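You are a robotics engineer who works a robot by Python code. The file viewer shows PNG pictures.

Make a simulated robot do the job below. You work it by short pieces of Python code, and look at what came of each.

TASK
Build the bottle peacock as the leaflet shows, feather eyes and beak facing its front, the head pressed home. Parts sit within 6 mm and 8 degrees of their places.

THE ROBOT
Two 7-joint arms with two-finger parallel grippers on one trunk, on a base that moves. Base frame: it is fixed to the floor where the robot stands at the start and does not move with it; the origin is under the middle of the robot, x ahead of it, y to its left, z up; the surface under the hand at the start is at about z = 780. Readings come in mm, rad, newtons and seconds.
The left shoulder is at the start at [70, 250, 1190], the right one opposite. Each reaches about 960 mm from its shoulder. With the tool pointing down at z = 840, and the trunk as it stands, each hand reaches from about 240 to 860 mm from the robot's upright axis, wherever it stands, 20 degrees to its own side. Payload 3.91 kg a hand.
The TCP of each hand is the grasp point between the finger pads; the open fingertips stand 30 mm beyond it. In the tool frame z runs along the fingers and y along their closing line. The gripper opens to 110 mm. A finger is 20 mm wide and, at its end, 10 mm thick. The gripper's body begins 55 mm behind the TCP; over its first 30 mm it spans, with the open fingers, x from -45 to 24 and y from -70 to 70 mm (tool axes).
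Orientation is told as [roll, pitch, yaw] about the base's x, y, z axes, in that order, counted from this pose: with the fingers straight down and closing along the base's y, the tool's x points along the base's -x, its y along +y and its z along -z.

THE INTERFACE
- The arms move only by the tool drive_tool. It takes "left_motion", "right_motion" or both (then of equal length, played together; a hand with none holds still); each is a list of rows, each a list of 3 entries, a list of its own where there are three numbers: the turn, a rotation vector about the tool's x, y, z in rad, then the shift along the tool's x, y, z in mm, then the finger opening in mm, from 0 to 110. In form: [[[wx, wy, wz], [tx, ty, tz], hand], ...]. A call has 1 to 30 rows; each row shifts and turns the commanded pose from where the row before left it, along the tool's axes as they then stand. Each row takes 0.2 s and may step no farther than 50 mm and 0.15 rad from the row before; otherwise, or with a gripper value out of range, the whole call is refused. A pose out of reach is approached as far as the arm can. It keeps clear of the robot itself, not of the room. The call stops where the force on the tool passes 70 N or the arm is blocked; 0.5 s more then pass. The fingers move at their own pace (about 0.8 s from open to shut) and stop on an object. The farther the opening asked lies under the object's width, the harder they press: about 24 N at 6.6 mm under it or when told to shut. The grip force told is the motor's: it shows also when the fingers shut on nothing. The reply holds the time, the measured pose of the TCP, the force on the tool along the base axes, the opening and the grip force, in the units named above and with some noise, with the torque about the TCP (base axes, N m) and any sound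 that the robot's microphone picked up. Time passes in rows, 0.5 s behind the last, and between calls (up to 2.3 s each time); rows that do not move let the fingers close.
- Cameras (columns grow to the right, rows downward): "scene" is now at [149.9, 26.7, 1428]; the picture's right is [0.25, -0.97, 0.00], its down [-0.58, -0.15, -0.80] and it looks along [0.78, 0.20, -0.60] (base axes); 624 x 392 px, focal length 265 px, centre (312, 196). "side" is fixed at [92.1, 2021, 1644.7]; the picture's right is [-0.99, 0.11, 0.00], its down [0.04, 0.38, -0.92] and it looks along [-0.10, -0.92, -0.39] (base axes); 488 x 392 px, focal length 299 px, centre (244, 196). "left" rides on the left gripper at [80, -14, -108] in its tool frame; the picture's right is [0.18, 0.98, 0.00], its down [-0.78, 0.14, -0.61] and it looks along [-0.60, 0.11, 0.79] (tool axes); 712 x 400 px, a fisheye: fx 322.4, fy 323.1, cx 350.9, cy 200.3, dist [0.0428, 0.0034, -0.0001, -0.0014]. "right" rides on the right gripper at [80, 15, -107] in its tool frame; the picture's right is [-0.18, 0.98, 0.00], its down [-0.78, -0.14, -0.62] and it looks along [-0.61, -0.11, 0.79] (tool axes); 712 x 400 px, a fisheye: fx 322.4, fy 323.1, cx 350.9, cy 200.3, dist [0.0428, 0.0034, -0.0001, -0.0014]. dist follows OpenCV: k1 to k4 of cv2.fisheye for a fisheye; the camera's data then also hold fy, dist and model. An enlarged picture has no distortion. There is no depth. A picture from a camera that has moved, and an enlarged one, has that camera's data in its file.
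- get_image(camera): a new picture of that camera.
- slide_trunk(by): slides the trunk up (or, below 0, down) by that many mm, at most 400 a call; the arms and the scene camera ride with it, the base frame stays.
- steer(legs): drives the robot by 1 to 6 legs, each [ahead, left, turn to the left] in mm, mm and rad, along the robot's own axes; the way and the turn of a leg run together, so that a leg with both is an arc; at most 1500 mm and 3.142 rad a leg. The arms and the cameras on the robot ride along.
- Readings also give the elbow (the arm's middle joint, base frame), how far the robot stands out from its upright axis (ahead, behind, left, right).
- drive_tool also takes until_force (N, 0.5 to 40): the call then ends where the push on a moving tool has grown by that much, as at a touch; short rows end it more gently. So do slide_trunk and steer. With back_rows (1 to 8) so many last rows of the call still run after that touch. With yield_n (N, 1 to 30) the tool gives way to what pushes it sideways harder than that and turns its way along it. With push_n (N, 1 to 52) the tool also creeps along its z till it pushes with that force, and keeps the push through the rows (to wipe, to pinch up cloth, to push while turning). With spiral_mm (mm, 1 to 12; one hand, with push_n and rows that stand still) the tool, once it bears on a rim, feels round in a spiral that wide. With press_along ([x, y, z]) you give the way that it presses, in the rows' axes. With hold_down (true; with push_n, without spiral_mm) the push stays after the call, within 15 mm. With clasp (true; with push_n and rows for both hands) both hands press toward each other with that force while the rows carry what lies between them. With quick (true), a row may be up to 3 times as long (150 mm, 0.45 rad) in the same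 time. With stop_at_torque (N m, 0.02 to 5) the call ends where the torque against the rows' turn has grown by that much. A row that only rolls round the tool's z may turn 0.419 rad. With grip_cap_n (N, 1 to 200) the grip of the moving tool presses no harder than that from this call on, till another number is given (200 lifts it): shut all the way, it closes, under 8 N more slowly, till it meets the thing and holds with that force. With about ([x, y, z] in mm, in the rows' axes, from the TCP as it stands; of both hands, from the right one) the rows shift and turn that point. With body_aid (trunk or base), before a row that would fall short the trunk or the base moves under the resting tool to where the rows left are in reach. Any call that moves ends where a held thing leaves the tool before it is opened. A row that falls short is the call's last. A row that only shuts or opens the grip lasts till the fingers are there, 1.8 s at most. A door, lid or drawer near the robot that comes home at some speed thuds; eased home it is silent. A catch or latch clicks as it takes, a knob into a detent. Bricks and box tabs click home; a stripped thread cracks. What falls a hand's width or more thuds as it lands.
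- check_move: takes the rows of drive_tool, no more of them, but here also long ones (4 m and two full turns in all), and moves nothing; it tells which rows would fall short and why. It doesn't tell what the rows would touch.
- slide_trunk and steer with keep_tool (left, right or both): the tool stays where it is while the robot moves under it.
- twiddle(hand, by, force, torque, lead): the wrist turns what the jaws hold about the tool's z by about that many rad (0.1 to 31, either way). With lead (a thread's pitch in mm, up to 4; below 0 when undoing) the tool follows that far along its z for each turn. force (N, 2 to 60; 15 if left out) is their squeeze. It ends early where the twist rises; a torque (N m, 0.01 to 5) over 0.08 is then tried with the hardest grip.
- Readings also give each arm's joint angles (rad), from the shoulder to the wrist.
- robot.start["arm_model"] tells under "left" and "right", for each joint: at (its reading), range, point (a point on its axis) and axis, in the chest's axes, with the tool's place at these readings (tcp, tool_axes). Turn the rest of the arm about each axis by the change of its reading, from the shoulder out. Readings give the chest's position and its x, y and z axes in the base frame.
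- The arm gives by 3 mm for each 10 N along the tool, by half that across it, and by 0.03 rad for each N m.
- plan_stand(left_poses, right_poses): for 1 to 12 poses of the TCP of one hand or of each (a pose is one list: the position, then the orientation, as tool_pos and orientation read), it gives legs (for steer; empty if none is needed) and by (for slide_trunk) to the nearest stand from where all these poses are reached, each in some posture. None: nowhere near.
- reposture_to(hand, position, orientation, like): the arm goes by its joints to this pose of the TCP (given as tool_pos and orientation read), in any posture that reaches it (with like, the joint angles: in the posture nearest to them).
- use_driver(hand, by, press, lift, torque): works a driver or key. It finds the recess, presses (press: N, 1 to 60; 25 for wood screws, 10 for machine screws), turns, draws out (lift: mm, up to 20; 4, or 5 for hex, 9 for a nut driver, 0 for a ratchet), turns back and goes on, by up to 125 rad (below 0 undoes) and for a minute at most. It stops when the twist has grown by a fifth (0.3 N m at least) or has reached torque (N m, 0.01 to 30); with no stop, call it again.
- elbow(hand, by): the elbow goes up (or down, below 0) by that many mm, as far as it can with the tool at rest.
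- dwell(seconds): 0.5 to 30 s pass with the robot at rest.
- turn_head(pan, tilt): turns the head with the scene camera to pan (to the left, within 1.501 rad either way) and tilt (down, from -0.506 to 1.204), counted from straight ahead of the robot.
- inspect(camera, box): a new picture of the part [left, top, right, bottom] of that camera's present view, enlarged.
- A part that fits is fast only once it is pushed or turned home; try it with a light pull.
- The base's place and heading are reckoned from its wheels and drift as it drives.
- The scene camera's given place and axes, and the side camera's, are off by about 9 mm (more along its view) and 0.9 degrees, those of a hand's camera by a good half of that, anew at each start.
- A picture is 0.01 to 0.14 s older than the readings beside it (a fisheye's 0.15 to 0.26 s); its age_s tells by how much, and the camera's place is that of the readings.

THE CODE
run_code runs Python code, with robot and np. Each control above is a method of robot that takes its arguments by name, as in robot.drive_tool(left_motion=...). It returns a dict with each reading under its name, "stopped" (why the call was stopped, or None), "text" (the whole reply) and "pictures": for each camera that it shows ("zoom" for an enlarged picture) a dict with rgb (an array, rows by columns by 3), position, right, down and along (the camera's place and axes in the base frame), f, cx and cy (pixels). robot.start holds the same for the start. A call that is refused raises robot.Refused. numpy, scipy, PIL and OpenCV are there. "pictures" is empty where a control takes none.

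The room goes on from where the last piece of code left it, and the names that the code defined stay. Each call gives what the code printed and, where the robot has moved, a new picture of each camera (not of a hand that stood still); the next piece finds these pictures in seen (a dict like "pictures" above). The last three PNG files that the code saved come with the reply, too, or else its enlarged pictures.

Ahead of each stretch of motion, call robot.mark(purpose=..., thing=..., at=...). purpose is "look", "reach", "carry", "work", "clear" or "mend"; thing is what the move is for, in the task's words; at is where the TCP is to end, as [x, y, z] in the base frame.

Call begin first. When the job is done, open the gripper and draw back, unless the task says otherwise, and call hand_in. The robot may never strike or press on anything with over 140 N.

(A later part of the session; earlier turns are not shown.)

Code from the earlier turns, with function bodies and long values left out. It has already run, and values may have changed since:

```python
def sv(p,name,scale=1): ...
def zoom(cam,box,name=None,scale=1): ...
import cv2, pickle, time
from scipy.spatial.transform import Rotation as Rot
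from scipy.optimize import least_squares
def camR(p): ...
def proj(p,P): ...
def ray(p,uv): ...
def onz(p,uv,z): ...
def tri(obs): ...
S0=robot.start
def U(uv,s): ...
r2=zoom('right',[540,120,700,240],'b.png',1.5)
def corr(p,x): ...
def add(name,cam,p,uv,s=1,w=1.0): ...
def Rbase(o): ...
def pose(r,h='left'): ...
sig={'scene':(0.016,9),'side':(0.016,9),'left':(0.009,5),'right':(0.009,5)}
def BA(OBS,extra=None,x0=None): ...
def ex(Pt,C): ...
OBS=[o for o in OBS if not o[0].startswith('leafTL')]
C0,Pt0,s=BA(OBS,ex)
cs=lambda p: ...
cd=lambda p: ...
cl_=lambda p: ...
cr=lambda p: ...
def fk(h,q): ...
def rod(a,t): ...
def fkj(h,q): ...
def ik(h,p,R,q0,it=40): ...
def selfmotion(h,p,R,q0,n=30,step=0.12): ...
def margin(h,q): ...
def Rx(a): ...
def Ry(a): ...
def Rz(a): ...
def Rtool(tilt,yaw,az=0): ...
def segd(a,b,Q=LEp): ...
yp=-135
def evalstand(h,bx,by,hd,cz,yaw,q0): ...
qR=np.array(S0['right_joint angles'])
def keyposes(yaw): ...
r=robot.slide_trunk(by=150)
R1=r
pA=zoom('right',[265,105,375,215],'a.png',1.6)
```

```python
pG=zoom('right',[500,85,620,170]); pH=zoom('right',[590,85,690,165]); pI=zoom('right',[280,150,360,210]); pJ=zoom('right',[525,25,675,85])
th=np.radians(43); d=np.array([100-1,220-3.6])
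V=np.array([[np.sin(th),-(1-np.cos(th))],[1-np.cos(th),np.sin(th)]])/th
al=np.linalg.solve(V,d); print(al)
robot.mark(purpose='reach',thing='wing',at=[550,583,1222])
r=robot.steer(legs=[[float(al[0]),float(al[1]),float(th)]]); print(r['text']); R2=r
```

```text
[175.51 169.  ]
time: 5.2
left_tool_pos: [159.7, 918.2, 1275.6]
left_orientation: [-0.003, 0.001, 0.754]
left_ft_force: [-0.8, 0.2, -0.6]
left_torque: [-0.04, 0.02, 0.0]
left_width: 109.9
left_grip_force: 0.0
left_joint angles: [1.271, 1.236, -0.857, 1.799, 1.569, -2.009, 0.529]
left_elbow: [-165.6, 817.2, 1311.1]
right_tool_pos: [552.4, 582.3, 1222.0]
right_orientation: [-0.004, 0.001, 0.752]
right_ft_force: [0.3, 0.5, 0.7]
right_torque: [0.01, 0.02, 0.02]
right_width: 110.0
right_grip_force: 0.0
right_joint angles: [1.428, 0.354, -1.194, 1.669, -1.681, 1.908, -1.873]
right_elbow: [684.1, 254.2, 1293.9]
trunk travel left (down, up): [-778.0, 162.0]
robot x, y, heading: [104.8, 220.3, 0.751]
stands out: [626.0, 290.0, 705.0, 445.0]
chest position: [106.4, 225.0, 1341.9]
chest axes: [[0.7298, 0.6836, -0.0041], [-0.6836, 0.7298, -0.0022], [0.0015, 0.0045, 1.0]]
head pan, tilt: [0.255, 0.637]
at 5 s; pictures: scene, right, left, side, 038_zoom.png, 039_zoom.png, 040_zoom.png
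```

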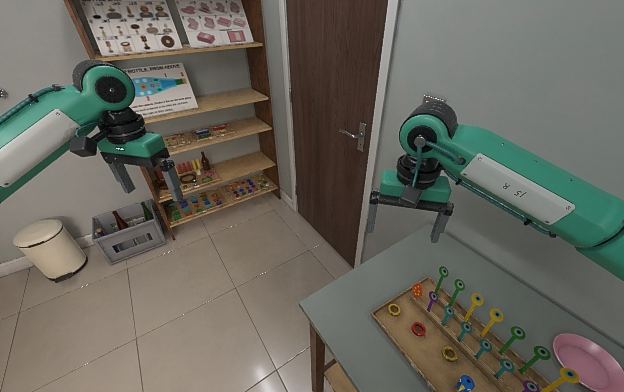

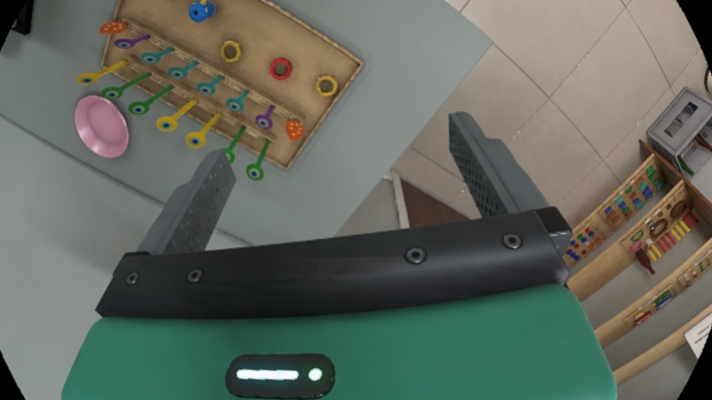

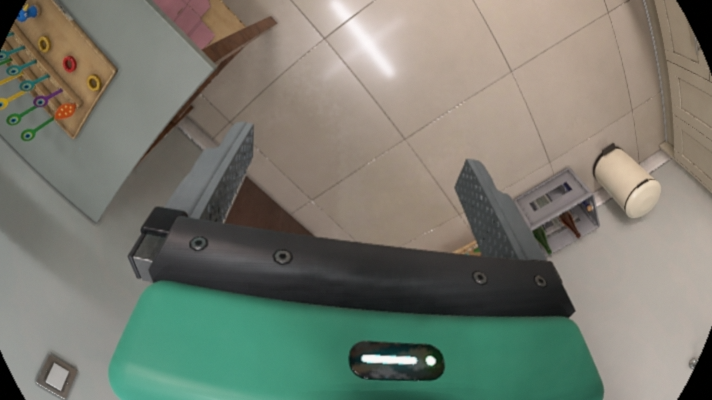

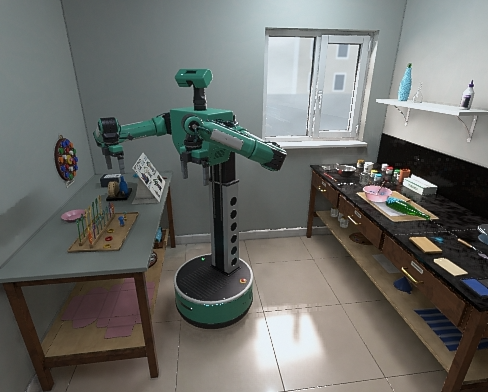

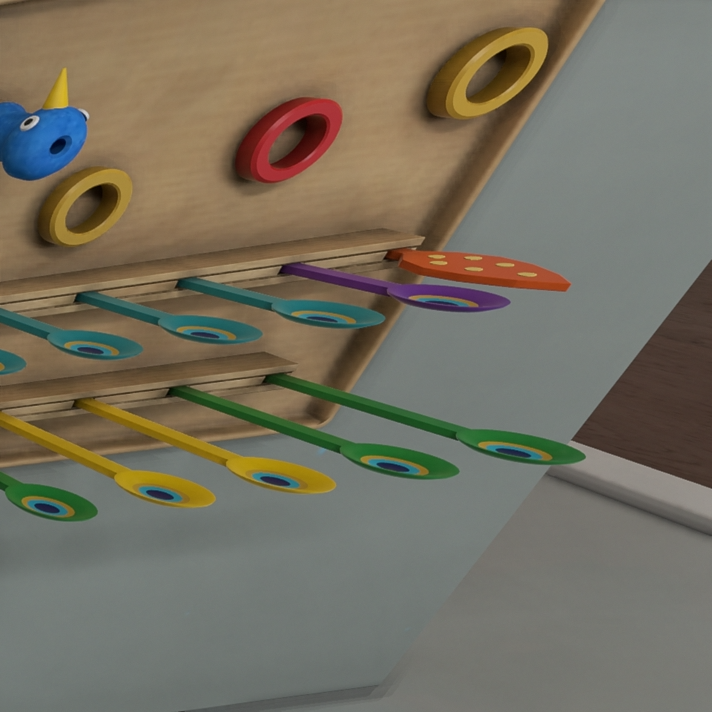

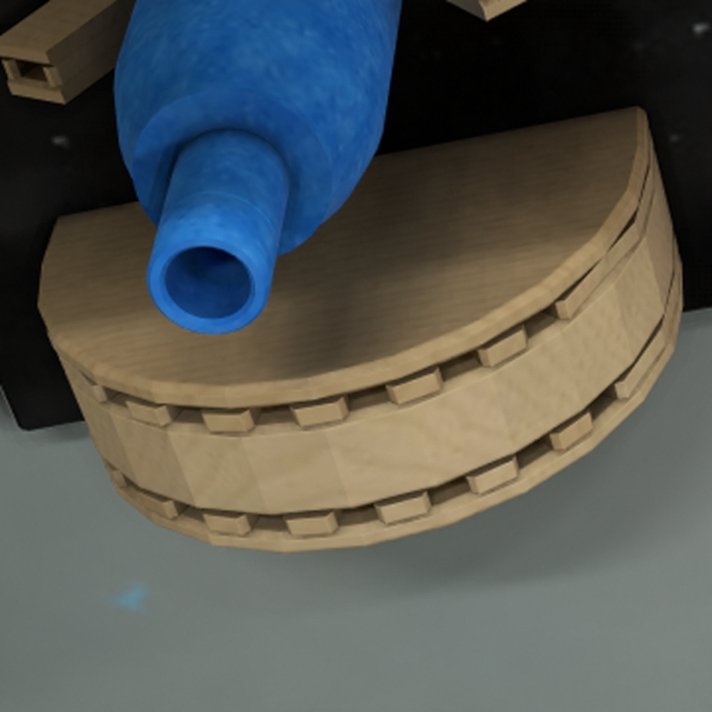

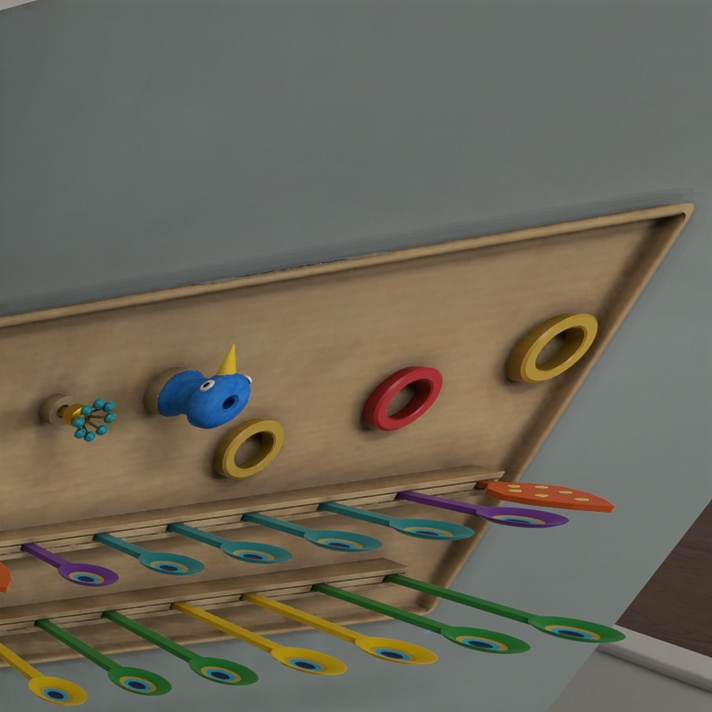

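```python
robot.mark(purpose='look',thing='bottle and tray',at=[552,582,1222])
r=robot.turn_head(pan=-0.92,tilt=0.85); R3=r; print(r['text'])
qA=zoom('right',[200,20,370,190],'a.png',1.6)
qB=zoom('right',[70,0,240,155],'b.png',1.6)
```

```text
time: 7.0
left_tool_pos: [159.0, 917.0, 1276.6]
left_orientation: [-0.003, 0.002, 0.753]
left_ft_force: [-0.8, 0.0, -0.7]
left_torque: [-0.01, 0.0, 0.01]
left_width: 109.9
left_grip_force: 0.2
left_joint angles: [1.271, 1.236, -0.857, 1.799, 1.569, -2.009, 0.527]
left_elbow: [-167.6, 818.5, 1312.1]
right_tool_pos: [553.2, 581.0, 1225.1]
right_orientation: [-0.002, 0.001, 0.752]
right_ft_force: [-0.1, 1.0, 0.0]
right_torque: [-0.01, 0.0, 0.02]
right_width: 110.0
right_grip_force: 0.1
right_joint angles: [1.428, 0.354, -1.192, 1.669, -1.681, 1.908, -1.873]
right_elbow: [683.5, 251.6, 1296.9]
trunk travel left (down, up): [-778.0, 162.0]
robot x, y, heading: [104.8, 220.2, 0.751]
stands out: [626.0, 290.0, 704.0, 447.0]
chest position: [106.5, 222.5, 1342.1]
chest axes: [[0.7301, 0.6833, -0.0039], [-0.6833, 0.7301, -0.0014], [0.0018, 0.0037, 1.0]]
head pan, tilt: [-0.918, 0.85]
at 7 s; pictures: scene, side, a.png, b.png
```

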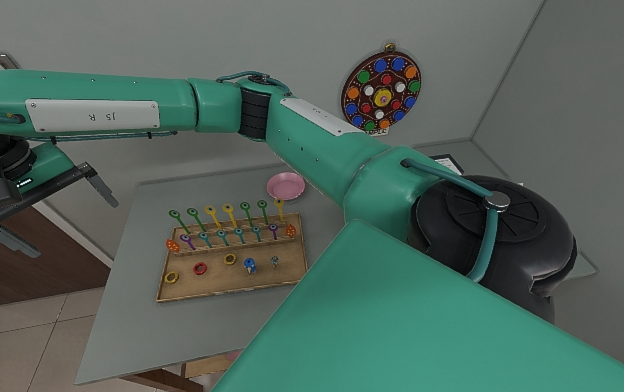

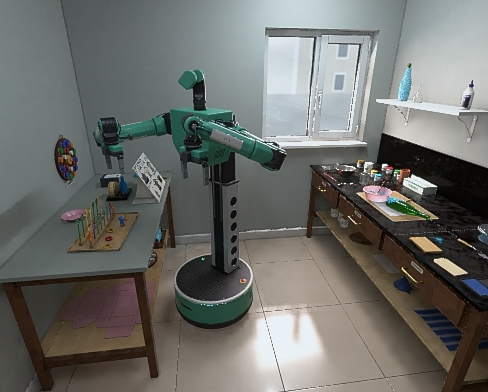

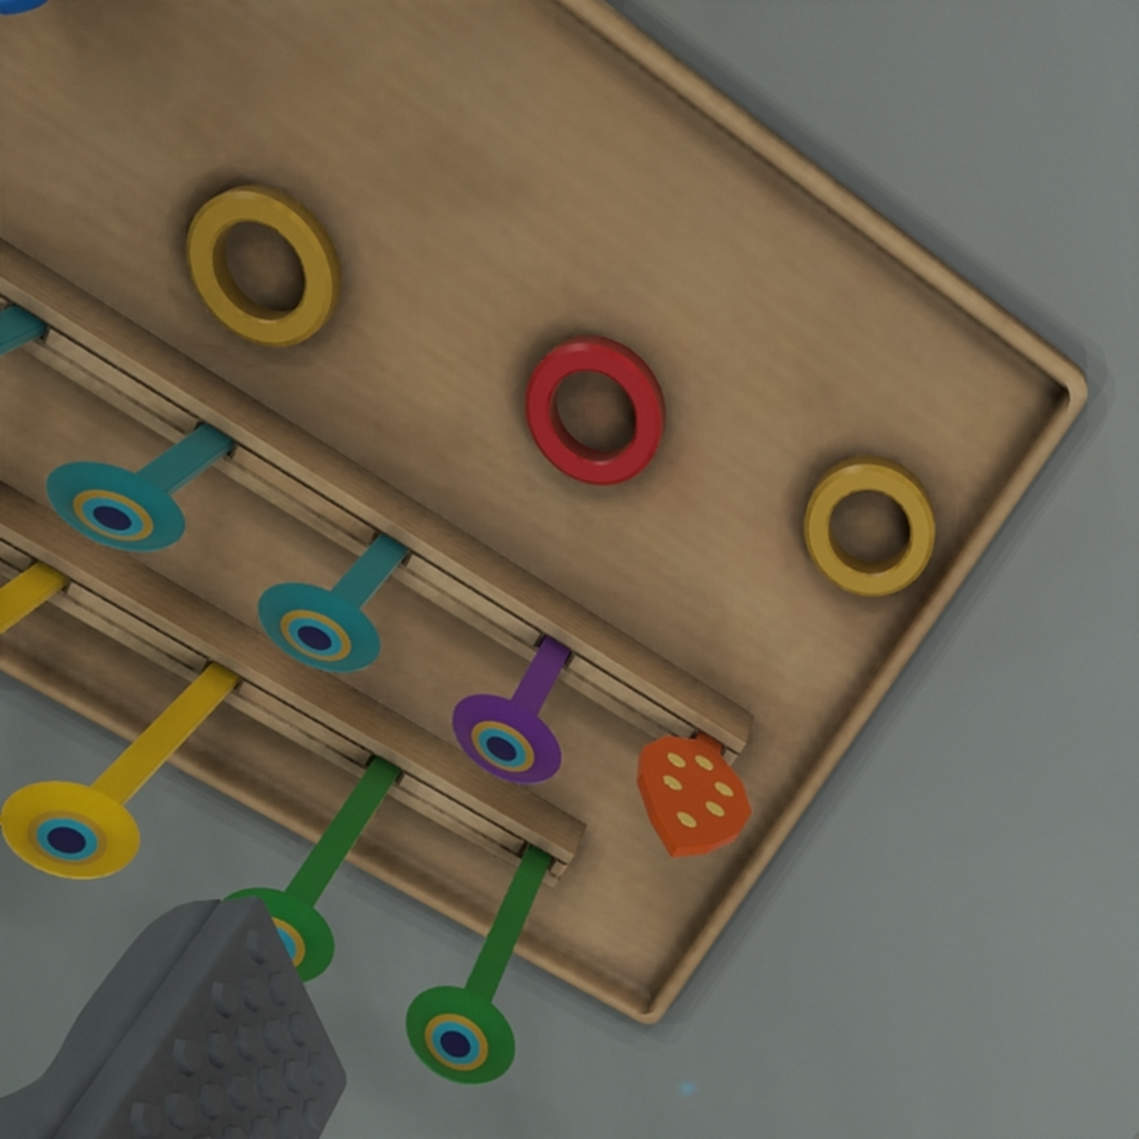

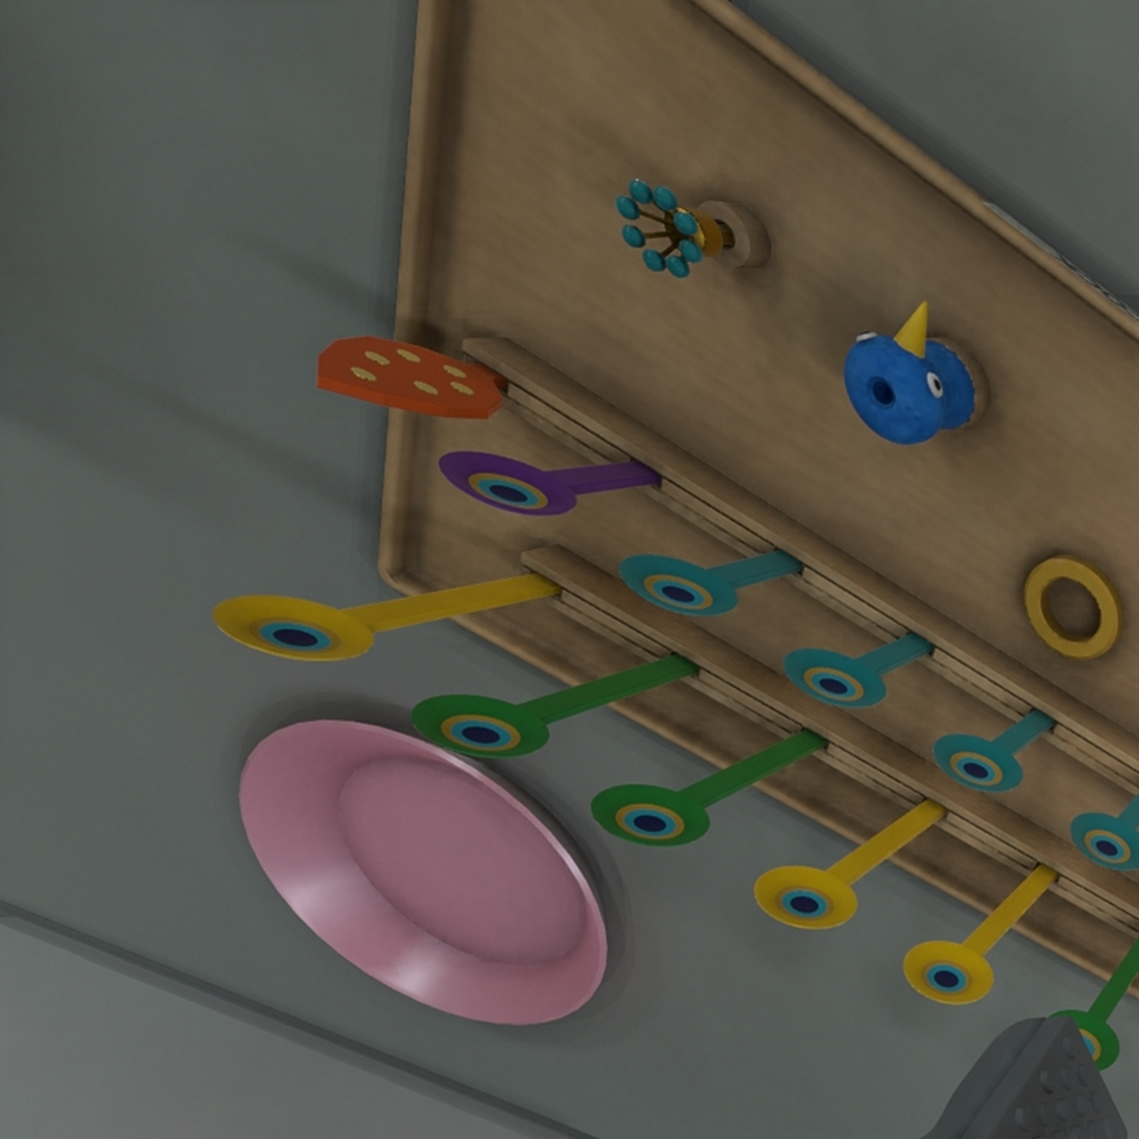

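```python
qS=zoom('scene',[155,195,310,300]); qL=zoom('left',[0,20,120,145])
VIEWS={}
def view(n,cam,p,stop,ep): VIEWS[n]=dict(cam=cam,p=p,stop=(cam,stop) if cam!='side' else None,ep=ep,obs={})
for n,cam,st in [('t_sc','scene',0),('g1','scene',0),('t_l','left',0),('l1','left',0),('l2','left',0),('t_sd','side',0),('s1','side',0),('r1','right',0),('r2','right',0),
                 ('pA','right',1),('pB','left',1),('pC','right',1),('pD','left',1),('pE','scene',1),('pF','scene',1),('pG','right',1),('pH','right',1),('pI','right',1)]:
    view(n,cam,globals()[n],st,0)
for n,cam in [('qA','right'),('qB','right'),('qS','scene'),('qL','left')]: view(n,cam,globals()[n],2,1)
def ob(vn,s,w=1.0,**kw):
    for k,uv in kw.items(): VIEWS[vn]['obs'][k]=(U(uv,s),w)
for o in OBS:
    for vn,v in VIEWS.items():
        if v['p'] is o[2]: v['obs'][o[0]]=(o[3],o[4]*0.7)
ob('pA',1.6,sLfi=(720,318),sLfo=(803,275),sLbo=(817,337),sLbi=(737,380),baseBLtop=(1131,701),fanFL=(921,485),neck=(402,696),sp1=(994,388),sp2=(979,111),sp3=(310,1076),sock=(768,326))
ob('pB',1.6,sLfi=(659,487),sLfo=(730,482),sLbo=(747,523),sLbi=(677,529),baseBLtop=(1037,773),fanFL=(886,624),neck=(203,612),sp1=(919,586),sp2=(878,436),sp3=(617,853),leafTL=(176,386),standBL=(1108,262),baseFLtop=(872,378),baseFLbot=(912,367),sock=(704,505))
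ob('l2',1.5,sLfi=(518,328),sLfo=(617,315),sLbo=(644,360),sLbi=(550,371),fanFL=(853,463),sp1=(884,420),sp2=(808,250))
ob('pC',1.6,leafTL=(89,1003),beak=(484,814),hole=(482,860),wLtip=(796,946),wRtip=(301,1015),ringA=(749,815),ringB=(626,858),ringC=(501,899))
ob('g1',2,leafTL=(241,582))
ob('qA',1.6,ringA=(869,531),ringB=(594,416),ringC=(258,270),wLtip=(675,855))
ob('qB',1.6,beak=(925,302),hole=(882,391),wRtip=(318,371),ringC=(1069,609))
EYES=['s%d'%i for i in range(1,7)]+['L%d'%i for i in range(1,8)]
def navy(rgb):
    hsv=cv2.cvtColor(rgb,cv2.COLOR_RGB2HSV); r,g,b=[rgb[...,i].astype(int) for i in range(3)]
    return ((b>r+8)&(b>g+8)&(g<70)&(r<55)&(b<110)&(g>=r-12)).astype(np.uint8)
def blobs(m,amin=15):
    n,lab,st,c=cv2.connectedComponentsWithStats(m); return [(c[i],st[i]) for i in range(1,n) if st[i][4]>=amin]
CAL=dict(C=dict(C0),S={},E=np.zeros(3),P=dict(Pt0))
def vcam(v,cal=None):
    cal=cal or CAL
    q=corr(v['p'],cal['C'][v['cam']])
    if v['stop'] in cal['S']: q=corr(q,cal['S'][v['stop']])
    if v['ep']==0:
        R=rod([0,0,1],cal['E'][2]); c=np.array([700,200,0.])
        q['position']=R@(q['position']-c)+c+np.r_[cal['E'][:2],0]
        for k in('right','down','along'): q[k]=R@q[k]
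    return q
def find_eyes(vn,tol=14,names=None):
    v=VIEWS[vn]; q=vcam(v); bl=blobs(navy(v['p']['rgb'])); out={}
    for e in names or EYES:
        uv=proj(q,CAL['P'][e])[0]; pxmm=q['f']/((CAL['P'][e]-q['position'])@q['along'])
        c=[(np.linalg.norm(b[0]-uv),i) for i,b in enumerate(bl) if b[1][0]>0 and b[1][1]>0]
        if c and min(c)[0]<tol*pxmm:
            b=bl[min(c)[1]]; out[e]=(b[0].round(1),int(b[1][4])); v['obs'][e]=(b[0],1.5)
    return out
for vn in ['t_sc','t_l','r2','pD','pE','pG','pH','qA','qB','qS','qL']: print(vn,find_eyes(vn))
```

```text
t_sc {'s1': (array([197.5, 122. ]), 48), 's2': (array([243.6, 130.4]), 51), 's3': (array([290.8, 139.1]), 49), 's4': (array([339.3, 148.2]), 52), 's5': (array([389.4, 157.6]), 54), 's6': (array([440.6, 167.1]), 56), 'L1': (array([199.2,  49. ]), 51), 'L2': (array([243.8,  56.2]), 51), 'L3': (array([289.7,  63.8]), 52), 'L4': (array([336.7,  71.3]), 52), 'L5': (array([385. ,  79.3]), 52), 'L6': (array([434.7,  87.4]), 57), 'L7': (array([485.7,  95.9]), 58)}
t_l {'s1': (array([519.9, 508.7]), 85), 's2': (array([448.2, 497.3]), 84), 's3': (array([374.9, 485.6]), 87), 's4': (array([299.4, 473.8]), 91)}
r2 {'s2': (array([695.2, 258.4]), 154), 's3': (array([573.5, 273. ]), 174), 's4': (array([455.4, 287. ]), 170), 's5': (array([340.6, 300.4]), 168), 's6': (array([228.9, 313.5]), 166), 'L3': (array([643.6, 419.3]), 252), 'L4': (array([524.3, 431.1]), 229), 'L5': (array([408.5, 442.5]), 227), 'L6': (array([295.9, 453.6]), 220), 'L7': (array([186.5, 464.5]), 210)}
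pD {'s1': (array([526.6, 467.8]), 64), 's2': (array([453.6, 454.7]), 67), 's3': (array([379.5, 441.5]), 73), 's4': (array([303.5, 428. ]), 72), 's5': (array([226.1, 414.1]), 75), 'L1': (array([545. , 578.8]), 77), 'L2': (array([472.9, 567.1]), 79), 'L3': (array([399.4, 555. ]), 85), 'L4': (array([324.3, 542.8]), 86), 'L5': (array([247.6, 530.2]), 88)}
pE {'s1': (array([211.9, 121.1]), 35), 's2': (array([255.7, 130.6]), 40), 's3': (array([300.6, 140.2]), 41), 's4': (array([346.8, 150.2]), 44), 's5': (array([393.9, 160.4]), 43), 's6': (array([442.4, 170.8]), 46), 'L1': (array([212.2,  48.7]), 40), 'L2': (array([255.2,  57.2]), 38), 'L3': (array([298.8,  65.6]), 39), 'L4': (array([343.5,  74.5]), 46), 'L5': (array([389.5,  83.5]), 48), 'L6': (array([436.5,  92.6]), 47), 'L7': (array([484.6, 102. ]), 52)}
pG {'s3': (array([709.1, 252.2]), 16), 's4': (array([575.8, 273.6]), 175), 's5': (array([430.4, 293.2]), 193), 's6': (array([288.4, 312.1]), 192), 'L4': (array([665.6, 460.7]), 267), 'L5': (array([519.5, 478.1]), 271), 'L6': (array([376.3, 495.1]), 263), 'L7': (array([236.2, 511.8]), 251)}
pH {'s1': (array([441.1, 302.2]), 49), 's2': (array([322.4, 318.7]), 71), 's3': (array([204.5, 334.4]), 91), 's4': (array([ 90.3, 349.9]), 105), 'L1': (array([513.5, 452.1]), 134), 'L2': (array([392.8, 466.5]), 148), 'L3': (array([275.1, 480.6]), 146), 'L4': (array([159.5, 494.4]), 157), 'L5': (array([ 46.6, 507.8]), 153)}
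qA {'s1': (array([313. , 467.6]), 198), 's2': (array([196.1, 398.4]), 219), 's3': (array([ 69.6, 323.3]), 248), 'L1': (array([284.1, 652.3]), 239), 'L3': (array([ 41.2, 524.8]), 302)}
qB {'s2': (array([691.4, 529.7]), 94), 's3': (array([609.5, 481.2]), 111), 's4': (array([520.4, 428.5]), 126), 's5': (array([423.4, 371. ]), 149), 's6': (array([317.3, 308. ]), 171), 'L3': (array([591. , 611.6]), 124), 'L4': (array([502.3, 565.1]), 151), 'L5': (array([405.7, 514.3]), 177), 'L6': (array([300.1, 459. ]), 207), 'L7': (array([184.2, 398.1]), 237)}
qS {'s1': (array([136.6, 157.3]), 73), 's2': (array([203.5, 149.2]), 71), 's3': (array([269.5, 141.2]), 67), 's4': (array([334.8, 133.2]), 68), 's5': (array([399.4, 125.3]), 68), 's6': (array([463.3, 117.6]), 70), 'L1': (array([96. , 67.8]), 78), 'L2': (array([162.6,  60.3]), 76), 'L3': (array([228.6,  52.8]), 77), 'L4': (array([293.9,  45.4]), 72), 'L5': (array([358.2,  38.1]), 76), 'L6': (array([422. ,  30.7]), 75), 'L7': (array([484.9,  23.6]), 75)}
qL {'s1': (array([274.1, 625.5]), 50), 's2': (array([221.5, 589.4]), 59), 's3': (array([162.3, 548.8]), 72), 's4': (array([ 95.6, 503.2]), 88), 's5': (array([ 19.9, 451.3]), 111), 'L1': (array([247.1, 679.4]), 55), 'L2': (array([192.9, 646.3]), 66), 'L3': (array([132.1, 609.3]), 74), 'L4': (array([ 63.1, 567.3]), 95)}
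at 7 s; pictures: 047_zoom.png, 048_zoom.png
```

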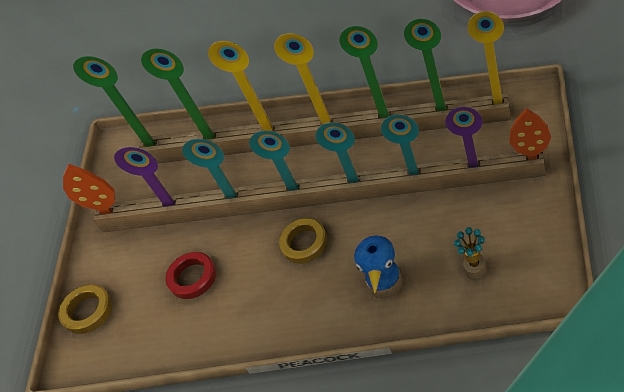

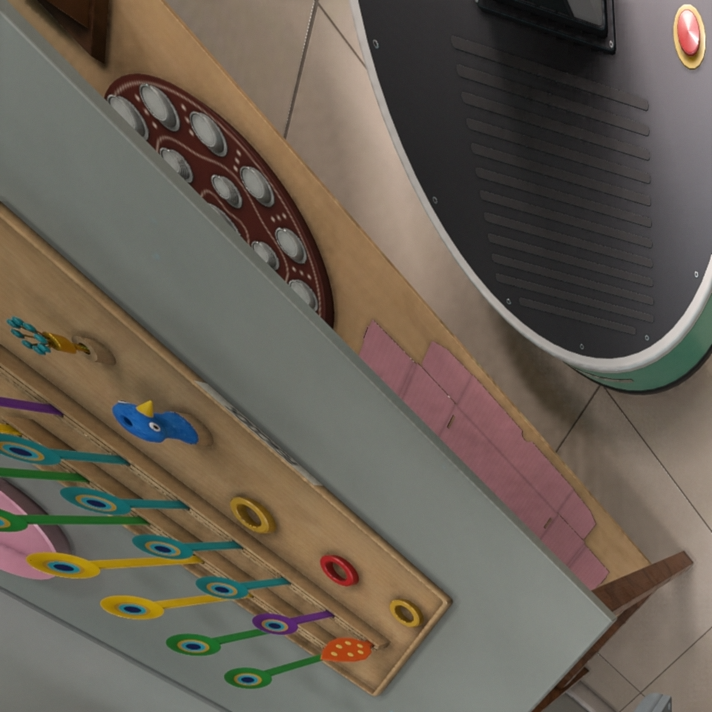

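```python
del VIEWS['pG']['obs']['s3']; del VIEWS['r2']['obs']['s2']
def rv(v):
    t=np.linalg.norm(v)
    return np.eye(3) if t<1e-12 else rod(v/t,t)
def runBA(extra=None,views=None,sp=(0.0012,0.6),verbose=True):
    V={k:v for k,v in VIEWS.items() if v['obs'] and (views is None or k in views)}
    cnt={}
    for v in V.values():
        for n in v['obs']: cnt.setdefault(n,[]).append(v)
    names=sorted(n for n in cnt if len({(v['cam'],v['stop']) for v in cnt[n]})>=2); idx={n:i for i,n in enumerate(names)}
    stops=sorted({v['stop'] for v in V.values() if v['stop']},key=str); cl=list(sig)
    P0=[CAL['P'][n] if n in CAL['P'] else tri([(vcam(v),v['obs'][n][0]) for v in cnt[n]])[0] for n in names]
    pre=[]
    for k,v in V.items():
        ns=[n for n in v['obs'] if n in idx]
        if not ns: continue
        p=v['p']; pre.append((k,v,camR(p),np.array(p['position'],float),np.array([idx[n] for n in ns]),np.array([v['obs'][n][0] for n in ns]),np.array([v['obs'][n][1] for n in ns]),ns))
    o1=24;o2=27;o3=27+6*len(stops); c0=np.array([700,200,0.])
    def res(x,det=False):
        Pt=x[o3:].reshape(-1,3); r=[]; D={}
        Rc={c:rv(x[6*i:6*i+3]) for i,c in enumerate(cl)}; RE=rod([0,0,1],x[26])
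        for k,v,R,pos,ii,uv,w,ns in pre:
            i=cl.index(v['cam']); pos=pos+R@x[6*i+3:6*i+6]; R=R@Rc[v['cam']]
            if v['stop']:
                j=o2+6*stops.index(v['stop']); pos=pos+R@x[j+3:j+6]; R=R@rv(x[j:j+3])
            if v['ep']==0: pos=RE@(pos-c0)+c0+np.r_[x[24:26],0]; R=RE@R
            p=v['p']
            if p.get('model')=='fisheye':
                q=dict(p);q['position']=pos;q['right'],q['down'],q['along']=R.T; e=proj(q,Pt[ii])-uv
            else:
                q=(Pt[ii]-pos)@R; e=np.c_[p['cx']+p['f']*q[:,0]/q[:,2],p['cy']+p['f']*q[:,1]/q[:,2]]-uv
            D[k]=dict(zip(ns,e)); r.append((e*w[:,None]/0.8).ravel())
        for i,c in enumerate(cl): r+= [x[6*i:6*i+3]/sig[c][0]*1.7,x[6*i+3:6*i+6]/sig[c][1]*1.7]
        r.append(x[24:27]/[8,8,0.01]); r.append(x[o2:o3]/np.tile([sp[0]]*3+[sp[1]]*3,len(stops)))
        if extra: r.append(np.array(extra(dict(zip(names,Pt)),{c:x[6*i:6*i+6] for i,c in enumerate(cl)})))
        return D if det else np.concatenate(r)
    x0=np.r_[np.concatenate([CAL['C'][c] for c in cl]),CAL['E'],np.concatenate([CAL['S'].get(s,np.zeros(6)) for s in stops]),np.ravel(P0)]
    xs=np.r_[np.tile([.002]*3+[1]*3,4),1,1,.002,np.tile([.002]*3+[1]*3,len(stops)),np.ones(3*len(names))]
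    s=least_squares(res,x0,loss='soft_l1',f_scale=2,x_scale=xs,max_nfev=25); x=s.x
    CAL['C']={c:x[6*i:6*i+6] for i,c in enumerate(cl)}; CAL['E']=x[24:27]
    CAL['S'].update({st:x[o2+6*j:o2+6*j+6] for j,st in enumerate(stops)}); CAL['P'].update(dict(zip(names,x[o3:].reshape(-1,3))))
    cov=np.linalg.pinv(s.jac.T@s.jac); sd=np.sqrt(np.diag(cov)); CAL['sdP']=dict(zip(names,sd[o3:].reshape(-1,3)))
    if verbose:
        for i,c in enumerate(cl): print(c,np.degrees(CAL['C'][c][:3]),CAL['C'][c][3:],'sd',np.degrees(sd[6*i:6*i+3]),sd[6*i+3:6*i+6])
        print('E',CAL['E'][:2],np.degrees(CAL['E'][2]))
        for st in stops: print(st,CAL['S'][st][:3]*1000,CAL['S'][st][3:])
        D=res(x,True)
        print({k:round(float(np.sqrt(np.mean(np.array(list(d.values()))**2))),2) for k,d in D.items()})
        print('outl',[(k,n,e.round(1)) for k,d in D.items() for n,e in d.items() if np.linalg.norm(e)>3])
    return s
def ex(Pt,C):
    zs=np.array([Pt['s%d'%i][2] for i in range(1,7)]); zl=np.array([Pt['L%d'%i][2] for i in range(1,8)])
    return list((zs-zs.mean())/0.3)+list((zl-zl.mean())/0.3)+[(Pt['ringA'][2]-Pt['ringC'][2])/.7]
t0=time.time(); s=runBA(ex); print(time.time()-t0)
for k,v in CAL['P'].items(): print(k,v,CAL['sdP'].get(k))
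f1=zoom('right',[130,130,270,290],'a.png',1.5); f2=zoom('right',[400,100,580,280],'b.png',1.5)
```

```text
scene [0.18 0.04 0.87] [-2.53  0.16 13.72] sd [0.15 0.2  0.12] [2.68 2.45 2.45]
side [ 0.11  0.22 -0.21] [ 0.33  1.18 -3.32] sd [0.11 0.12 0.21] [4.43 3.93 4.65]
left [ 0.4  -0.29  0.26] [-6.68  0.2  -4.88] sd [0.13 0.12 0.12] [1.96 1.73 2.26]
right [-0.03  0.24 -0.35] [5.81 1.63 2.93] sd [0.13 0.1  0.12] [1.78 1.8  2.19]
E [0.34 2.31] -0.3930297374071293
('left', 0) [-0.75 -0.59  0.1 ] [-0.69  0.68  0.45]
('left', 1) [1.43 0.41 0.68] [ 0.34 -1.06 -0.63]
('left', 2) [-0.21 -0.07 -0.56] [ 0.08  0.21 -0.02]
('right', 0) [-0.34  0.3  -0.6 ] [ 0.5   0.05 -0.14]
('right', 1) [-0.29 -0.58  0.53] [-0.28  0.14  0.26]
('right', 2) [ 0.61  0.47 -0.2 ] [-0.02 -0.12 -0.01]
('scene', 0) [ 0.02 -0.28  0.2 ] [-0.06  0.02 -0.11]
('scene', 1) [ 0.32 -0.34 -0.31] [-0.07 -0.1   0.02]
('scene', 2) [-0.29  0.65  0.3 ] [0.11 0.09 0.2 ]
{'t_sc': 0.59, 'g1': 0.33, 't_l': 0.53, 'l1': 0.89, 'l2': 0.35, 't_sd': 0.53, 's1': 0.5, 'r1': 4.44, 'r2': 0.77, 'pA': 0.43, 'pB': 0.6, 'pC': 1.03, 'pD': 0.12, 'pE': 0.08, 'pG': 0.09, 'pH': 0.16, 'qA': 0.26, 'qB': 0.94, 'qS': 0.1, 'qL': 0.13}
outl [('r1', 'neck', array([1.1, 6.2])), ('qB', 'wRtip', array([-0.7,  4.7]))]
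5.2419657707214355
BL [840.66 625.37 793.92] [3.49 3.51 4.03]
FL [583.82 633.57 794.32] [2.7  3.04 3.94]
FR [571.39 199.47 792.46] [2.77 3.08 4.43]
L1 [789.09 565.21 923.41] [2.07 2.36 2.56]
L2 [787.38 513.39 923.37] [2.06 2.34 2.56]
L3 [785.5  461.62 923.39] [2.04 2.31 2.56]
L4 [783.77 409.77 923.4 ] [2.04 2.3  2.56]
L5 [781.93 357.96 923.4 ] [2.06 2.3  2.56]
L6 [780.14 306.19 923.41] [2.08 2.3  2.56]
L7 [778.35 254.45 923.38] [2.11 2.32 2.55]
baseBLtop [840.68 -34.34 800.35] [2.66 2.69 3.  ]
baseFLbot [700.49 -41.53 780.64] [2.6  3.19 3.6 ]
baseFLtop [698.79 -41.2  797.79] [2.66 3.37 3.78]
baseFRtop [ 707.57 -237.23  797.97] [3.77 7.43 5.13]
beak [604.33 365.93 828.9 ] [1.8  2.01 2.61]
crest [631.84 290.26 833.64] [3.04 2.96 4.35]
hole [633.64 365.11 842.75] [1.84 2.05 2.6 ]
leafTR [ 619.21 -390.74 1044.  ] None
neck [ 738.41 -136.42  927.81] [2.63 2.68 2.82]
ringA [651.91 602.9  794.7 ] [1.96 2.15 2.68]
ringB [666.93 522.31 793.4 ] [1.95 2.13 2.67]
ringC [682.09 431.18 794.78] [1.95 2.13 2.66]
s1 [727.55 541.3  879.75] [1.98 2.23 2.57]
s2 [725.72 489.55 879.89] [1.96 2.21 2.57]
s3 [724.07 437.74 879.74] [1.95 2.19 2.57]
s4 [722.29 385.95 879.82] [1.95 2.19 2.57]
s5 [720.57 334.22 879.75] [1.97 2.19 2.57]
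s6 [718.73 282.45 879.78] [2.   2.2  2.57]
sock [736.74 -84.19 828.36] [2.54 2.59 2.92]
standBL [655.49  31.6  779.22] [2.35 2.86 3.49]
wLtip [729.15 593.6  881.46] [2.03 2.28 2.6 ]
wRtip [715.77 230.72 881.48] [2.1  2.24 2.6 ]
fanFL [786.54 -66.37 800.79] [2.6  2.64 2.98]
leafTL [ 615.05   32.16 1041.15] [2.13 2.26 2.48]
sLbi [743.43 -90.77 833.42] [2.55 2.61 2.91]
sLbo [742.65 -76.87 823.97] [2.53 2.59 2.91]
sLfi [731.27 -91.16 833.47] [2.53 2.59 2.9 ]
sLfo [730.41 -77.08 823.66] [2.51 2.57 2.9 ]
sp1 [769.23 -49.78 801.12] [2.54 2.59 2.94]
sp2 [716.6  -43.94 801.21] [2.43 2.5  2.9 ]
sp3 [ 920.05 -227.52  779.11] [3.27 3.23 3.44]
at 7 s; pictures: a.png, b.png
```

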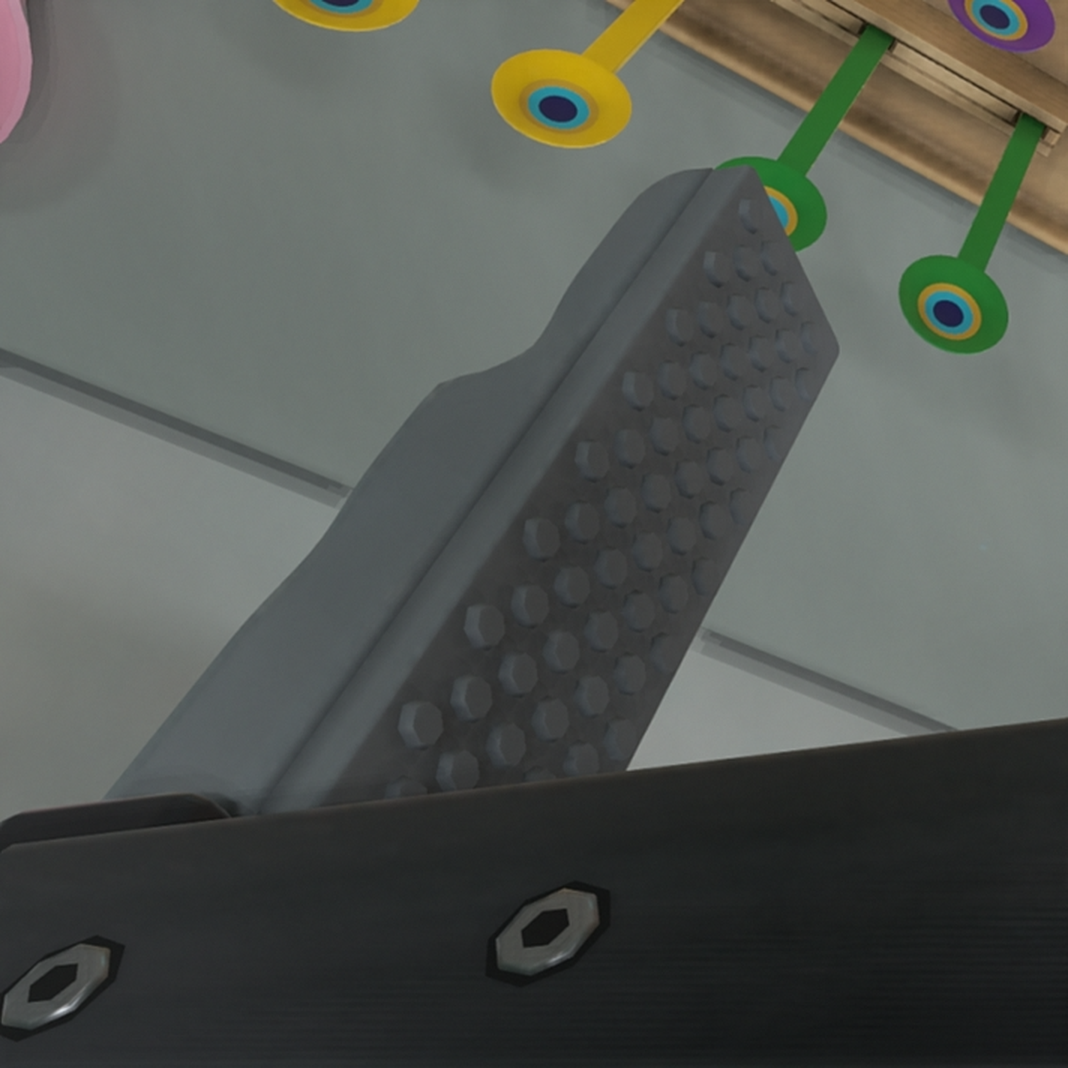

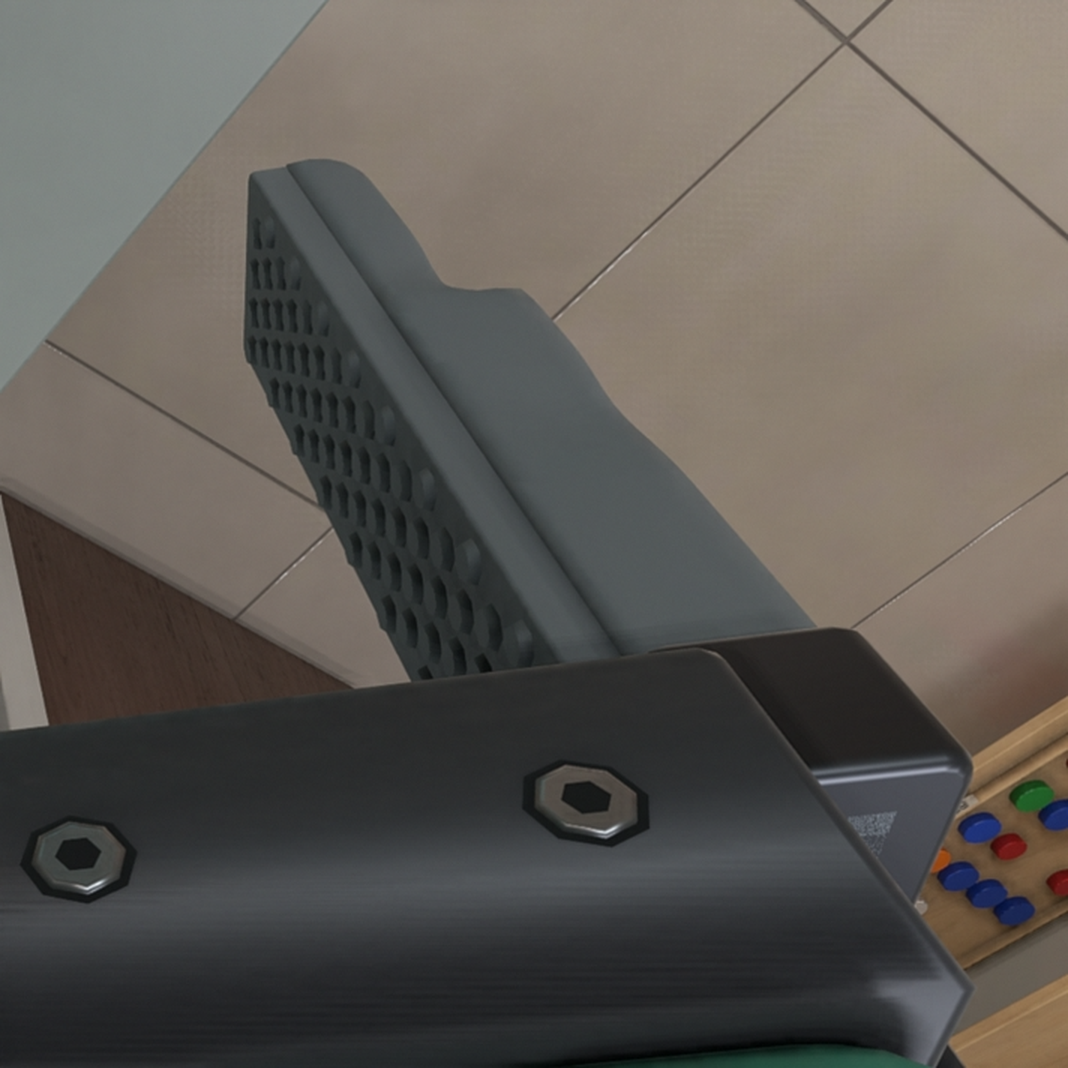

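```python
del VIEWS['r1']['obs']['neck']; del VIEWS['qB']['obs']['wRtip']
Ts=[]
for rr,p in [(S0,r2),(R1,pA),(R3,qA)]:
    t,R=pose(rr,'right'); Ts.append((R.T@(p['position']-t),R.T@camR(p))); print(Ts[-1][0],Rot.from_matrix(Ts[-1][1]).as_rotvec()*1000)
TCp=np.mean([t[0] for t in Ts],0); TCR=Rot.from_matrix([t[1] for t in Ts]).mean().as_matrix()
def incam(p,C=None):
    q=dict(p); q['position']=TCp.copy(); q['right'],q['down'],q['along']=TCR.T
    return corr(q,CAL['C']['right'] if C is None else C)
GF=[(f1,(752,166),[10,-55,30]),(f1,(840,350),[-10,-55,30]),(f2,(250,174),[10,55,30]),(f2,(245,358),[-10,55,30])]
for p,uv,X in GF: print(uv,(proj(incam(p,np.zeros(6)),X)[0]+.5)*1.5,(proj(incam(p),X)[0]+.5)*1.5)
def mirror_tri(C,a,b):
    o1,v1=ray(incam(f1,C),U(a,1.5)); o2,v2=ray(incam(f2,C),U(b,1.5)); o1=o1*[1,-1,1]; v1=v1*[1,-1,1]
    n=np.cross(v1,v2); n/=np.linalg.norm(n); d=(o2-o1)@n
    t=np.linalg.lstsq(np.c_[v1,-v2],o2-o1,rcond=None)[0]; return o1+t[0]*v1,d
PAIRS=[((53,987),(586,797)),((545,930),(79,854)),((752,166),(250,174)),((840,350),(245,358))]
for C in (np.zeros(6),CAL['C']['right']): print([mirror_tri(C,a,b) for a,b in PAIRS])
def gripres(C):
    M=[mirror_tri(C,a,b) for a,b in PAIRS]
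    r=[M[0][1]/0.08,M[1][1]/0.08,M[2][1]/0.3,M[3][1]/0.3,(M[0][0][0]-M[1][0][0])/0.3,(M[0][0][2]-M[1][0][2])/0.3]
    for p,uv,X in GF: r+=list((proj(incam(p,C),X)[0]-U(uv,1.5))/3.0)
    return r
sg=least_squares(lambda C:np.r_[gripres(C),C[:3]/0.006,C[3:]/3.5],np.zeros(6)); print(np.degrees(sg.x[:3]),sg.x[3:],sg.fun)
print([mirror_tri(sg.x,a,b) for a,b in PAIRS])
ex2=lambda Pt,C: ex(Pt,C)+gripres(C['right'])
s=runBA(ex2); print(np.array(gripres(CAL['C']['right'])))
for k in ['L1','L7','s1','s6','wLtip','wRtip','neck','sock','standBL','leafTL']: print(k,CAL['P'][k],CAL['sdP'].get(k))
```

```text
[  80.41   12.98 -106.56] [-484.6  -576.33 1679.33]
[  80.62   14.18 -106.6 ] [-483.01 -575.82 1678.98]
[  78.52   15.21 -105.05] [-482.73 -578.71 1677.52]
(752, 166) [864.31 237.8 ] [776.42 208.51]
(840, 350) [948.73 420.72] [867.37 397.26]
(250, 174) [313.92 229.68] [259.32 207.73]
(245, 358) [306.08 405.98] [254.14 389.08]
[(array([ 46.97,  30.87, -76.67]), np.float64(-0.5188858023489826)), (array([ 46.63,  17.11, -76.47]), np.float64(-0.3140032548114518)), (array([ 37.48,  37.89, -12.51]), np.float64(-0.9202003749323481)), (array([ 25.24,  37.28, -13.87]), np.float64(-1.391350723743829))]
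[(array([ 29.44,  43.15, -63.81]), np.float64(-0.26819056519928636)), (array([ 29.29,  23.77, -63.7 ]), np.float64(-0.18452100671019758)), (array([16.08, 52.92, 25.7 ]), np.float64(-0.5502758802004377)), (array([-1.57, 52.49, 24.78]), np.float64(-1.2624715263491464))]
[-0.2   0.51 -0.6 ] [6.59 4.41 4.26] [ 0.73 -0.07  0.12 -2.52 -0.57  0.22 -0.17 -0.67  0.85  1.52 -0.06 -0.52 -0.27 -0.19 -0.59  1.49 -1.74  1.88  1.26  1.22]
[(array([ 24.23,  44.69, -63.22]), np.float64(0.05804889332125186)), (array([ 24.4 ,  24.49, -63.28]), np.float64(-0.0059735216684706225)), (array([ 9.75, 55.02, 29.94]), np.float64(0.03539936816820744)), (array([-9.14, 54.96, 29.84]), np.float64(-0.7569243777808393))]
scene [ 0.21 -0.14  0.68] [-2.18 -1.94 14.03] sd [0.15 0.18 0.08] [2.41 1.99 1.87]
side [ 0.2   0.05 -0.36] [ 3.86  2.96 -4.54] sd [0.1  0.1  0.19] [4.06 3.85 4.48]
left [ 0.41 -0.17  0.04] [-4.87  1.68 -4.72] sd [0.12 0.1  0.07] [1.35 1.12 1.16]
right [-0.01  0.4  -0.58] [6.96 4.86 4.34] sd [0.13 0.07 0.04] [0.29 0.42 0.58]
E [1.64 2.42] -0.36160293555330564
('left', 0) [-0.76 -0.54 -0.09] [-0.68  0.74  0.58]
('left', 1) [1.27 0.49 0.53] [ 0.42 -0.86 -0.76]
('left', 2) [-0.09 -0.1  -0.4 ] [ 0.03  0.13 -0.03]
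('right', 0) [-0.22  0.36 -0.01] [ 0.51 -0.21 -0.12]
('right', 1) [-0.41 -0.22  0.55] [-0.14  0.28  0.29]
('right', 2) [1.01 0.01 0.12] [-0.06 -0.24 -0.21]
('scene', 0) [-0.28  0.15  0.24] [ 0.1   0.08 -0.11]
('scene', 1) [ 0.26 -0.07 -0.24] [ 0.02 -0.09 -0.02]
('scene', 2) [ 0.08 -0.12  0.16] [-0.15 -0.02  0.24]
{'t_sc': 0.55, 'g1': 0.26, 't_l': 0.42, 'l1': 0.89, 'l2': 0.36, 't_sd': 0.54, 's1': 0.51, 'r2': 0.61, 'pA': 0.43, 'pB': 0.61, 'pC': 1.02, 'pD': 0.12, 'pE': 0.08, 'pG': 0.1, 'pH': 0.15, 'qA': 0.26, 'qB': 0.22, 'qS': 0.11, 'qL': 0.1}
outl []
[ 0.33 -0.29 -0.25 -2.83 -0.27 -0.02 -0.21 -0.39  0.82  1.83 -0.25 -0.52 -0.33 -0.11]
L1 [791.63 568.94 923.31] [1.29 0.84 1.16]
L7 [782.47 257.23 923.31] [1.2  0.9  1.14]
s1 [730.07 544.66 879.51] [1.23 0.8  1.21]
s6 [722.56 285.02 879.58] [1.15 0.86 1.2 ]
wLtip [731.43 597.08 881.25] [1.31 0.9  1.32]
wRtip [721.04 233.44 881.3 ] [1.26 0.99 1.35]
neck [ 744.36 -134.51  928.43] [1.54 1.58 1.54]
sock [742.45 -82.31 828.59] [1.49 1.45 1.7 ]
standBL [660.37  33.38 779.35] [1.55 2.   2.55]
leafTL [ 619.94   33.58 1041.5 ] [1.22 1.27 1.13]
at 7 s; pictures: none, as the robot has not moved
```

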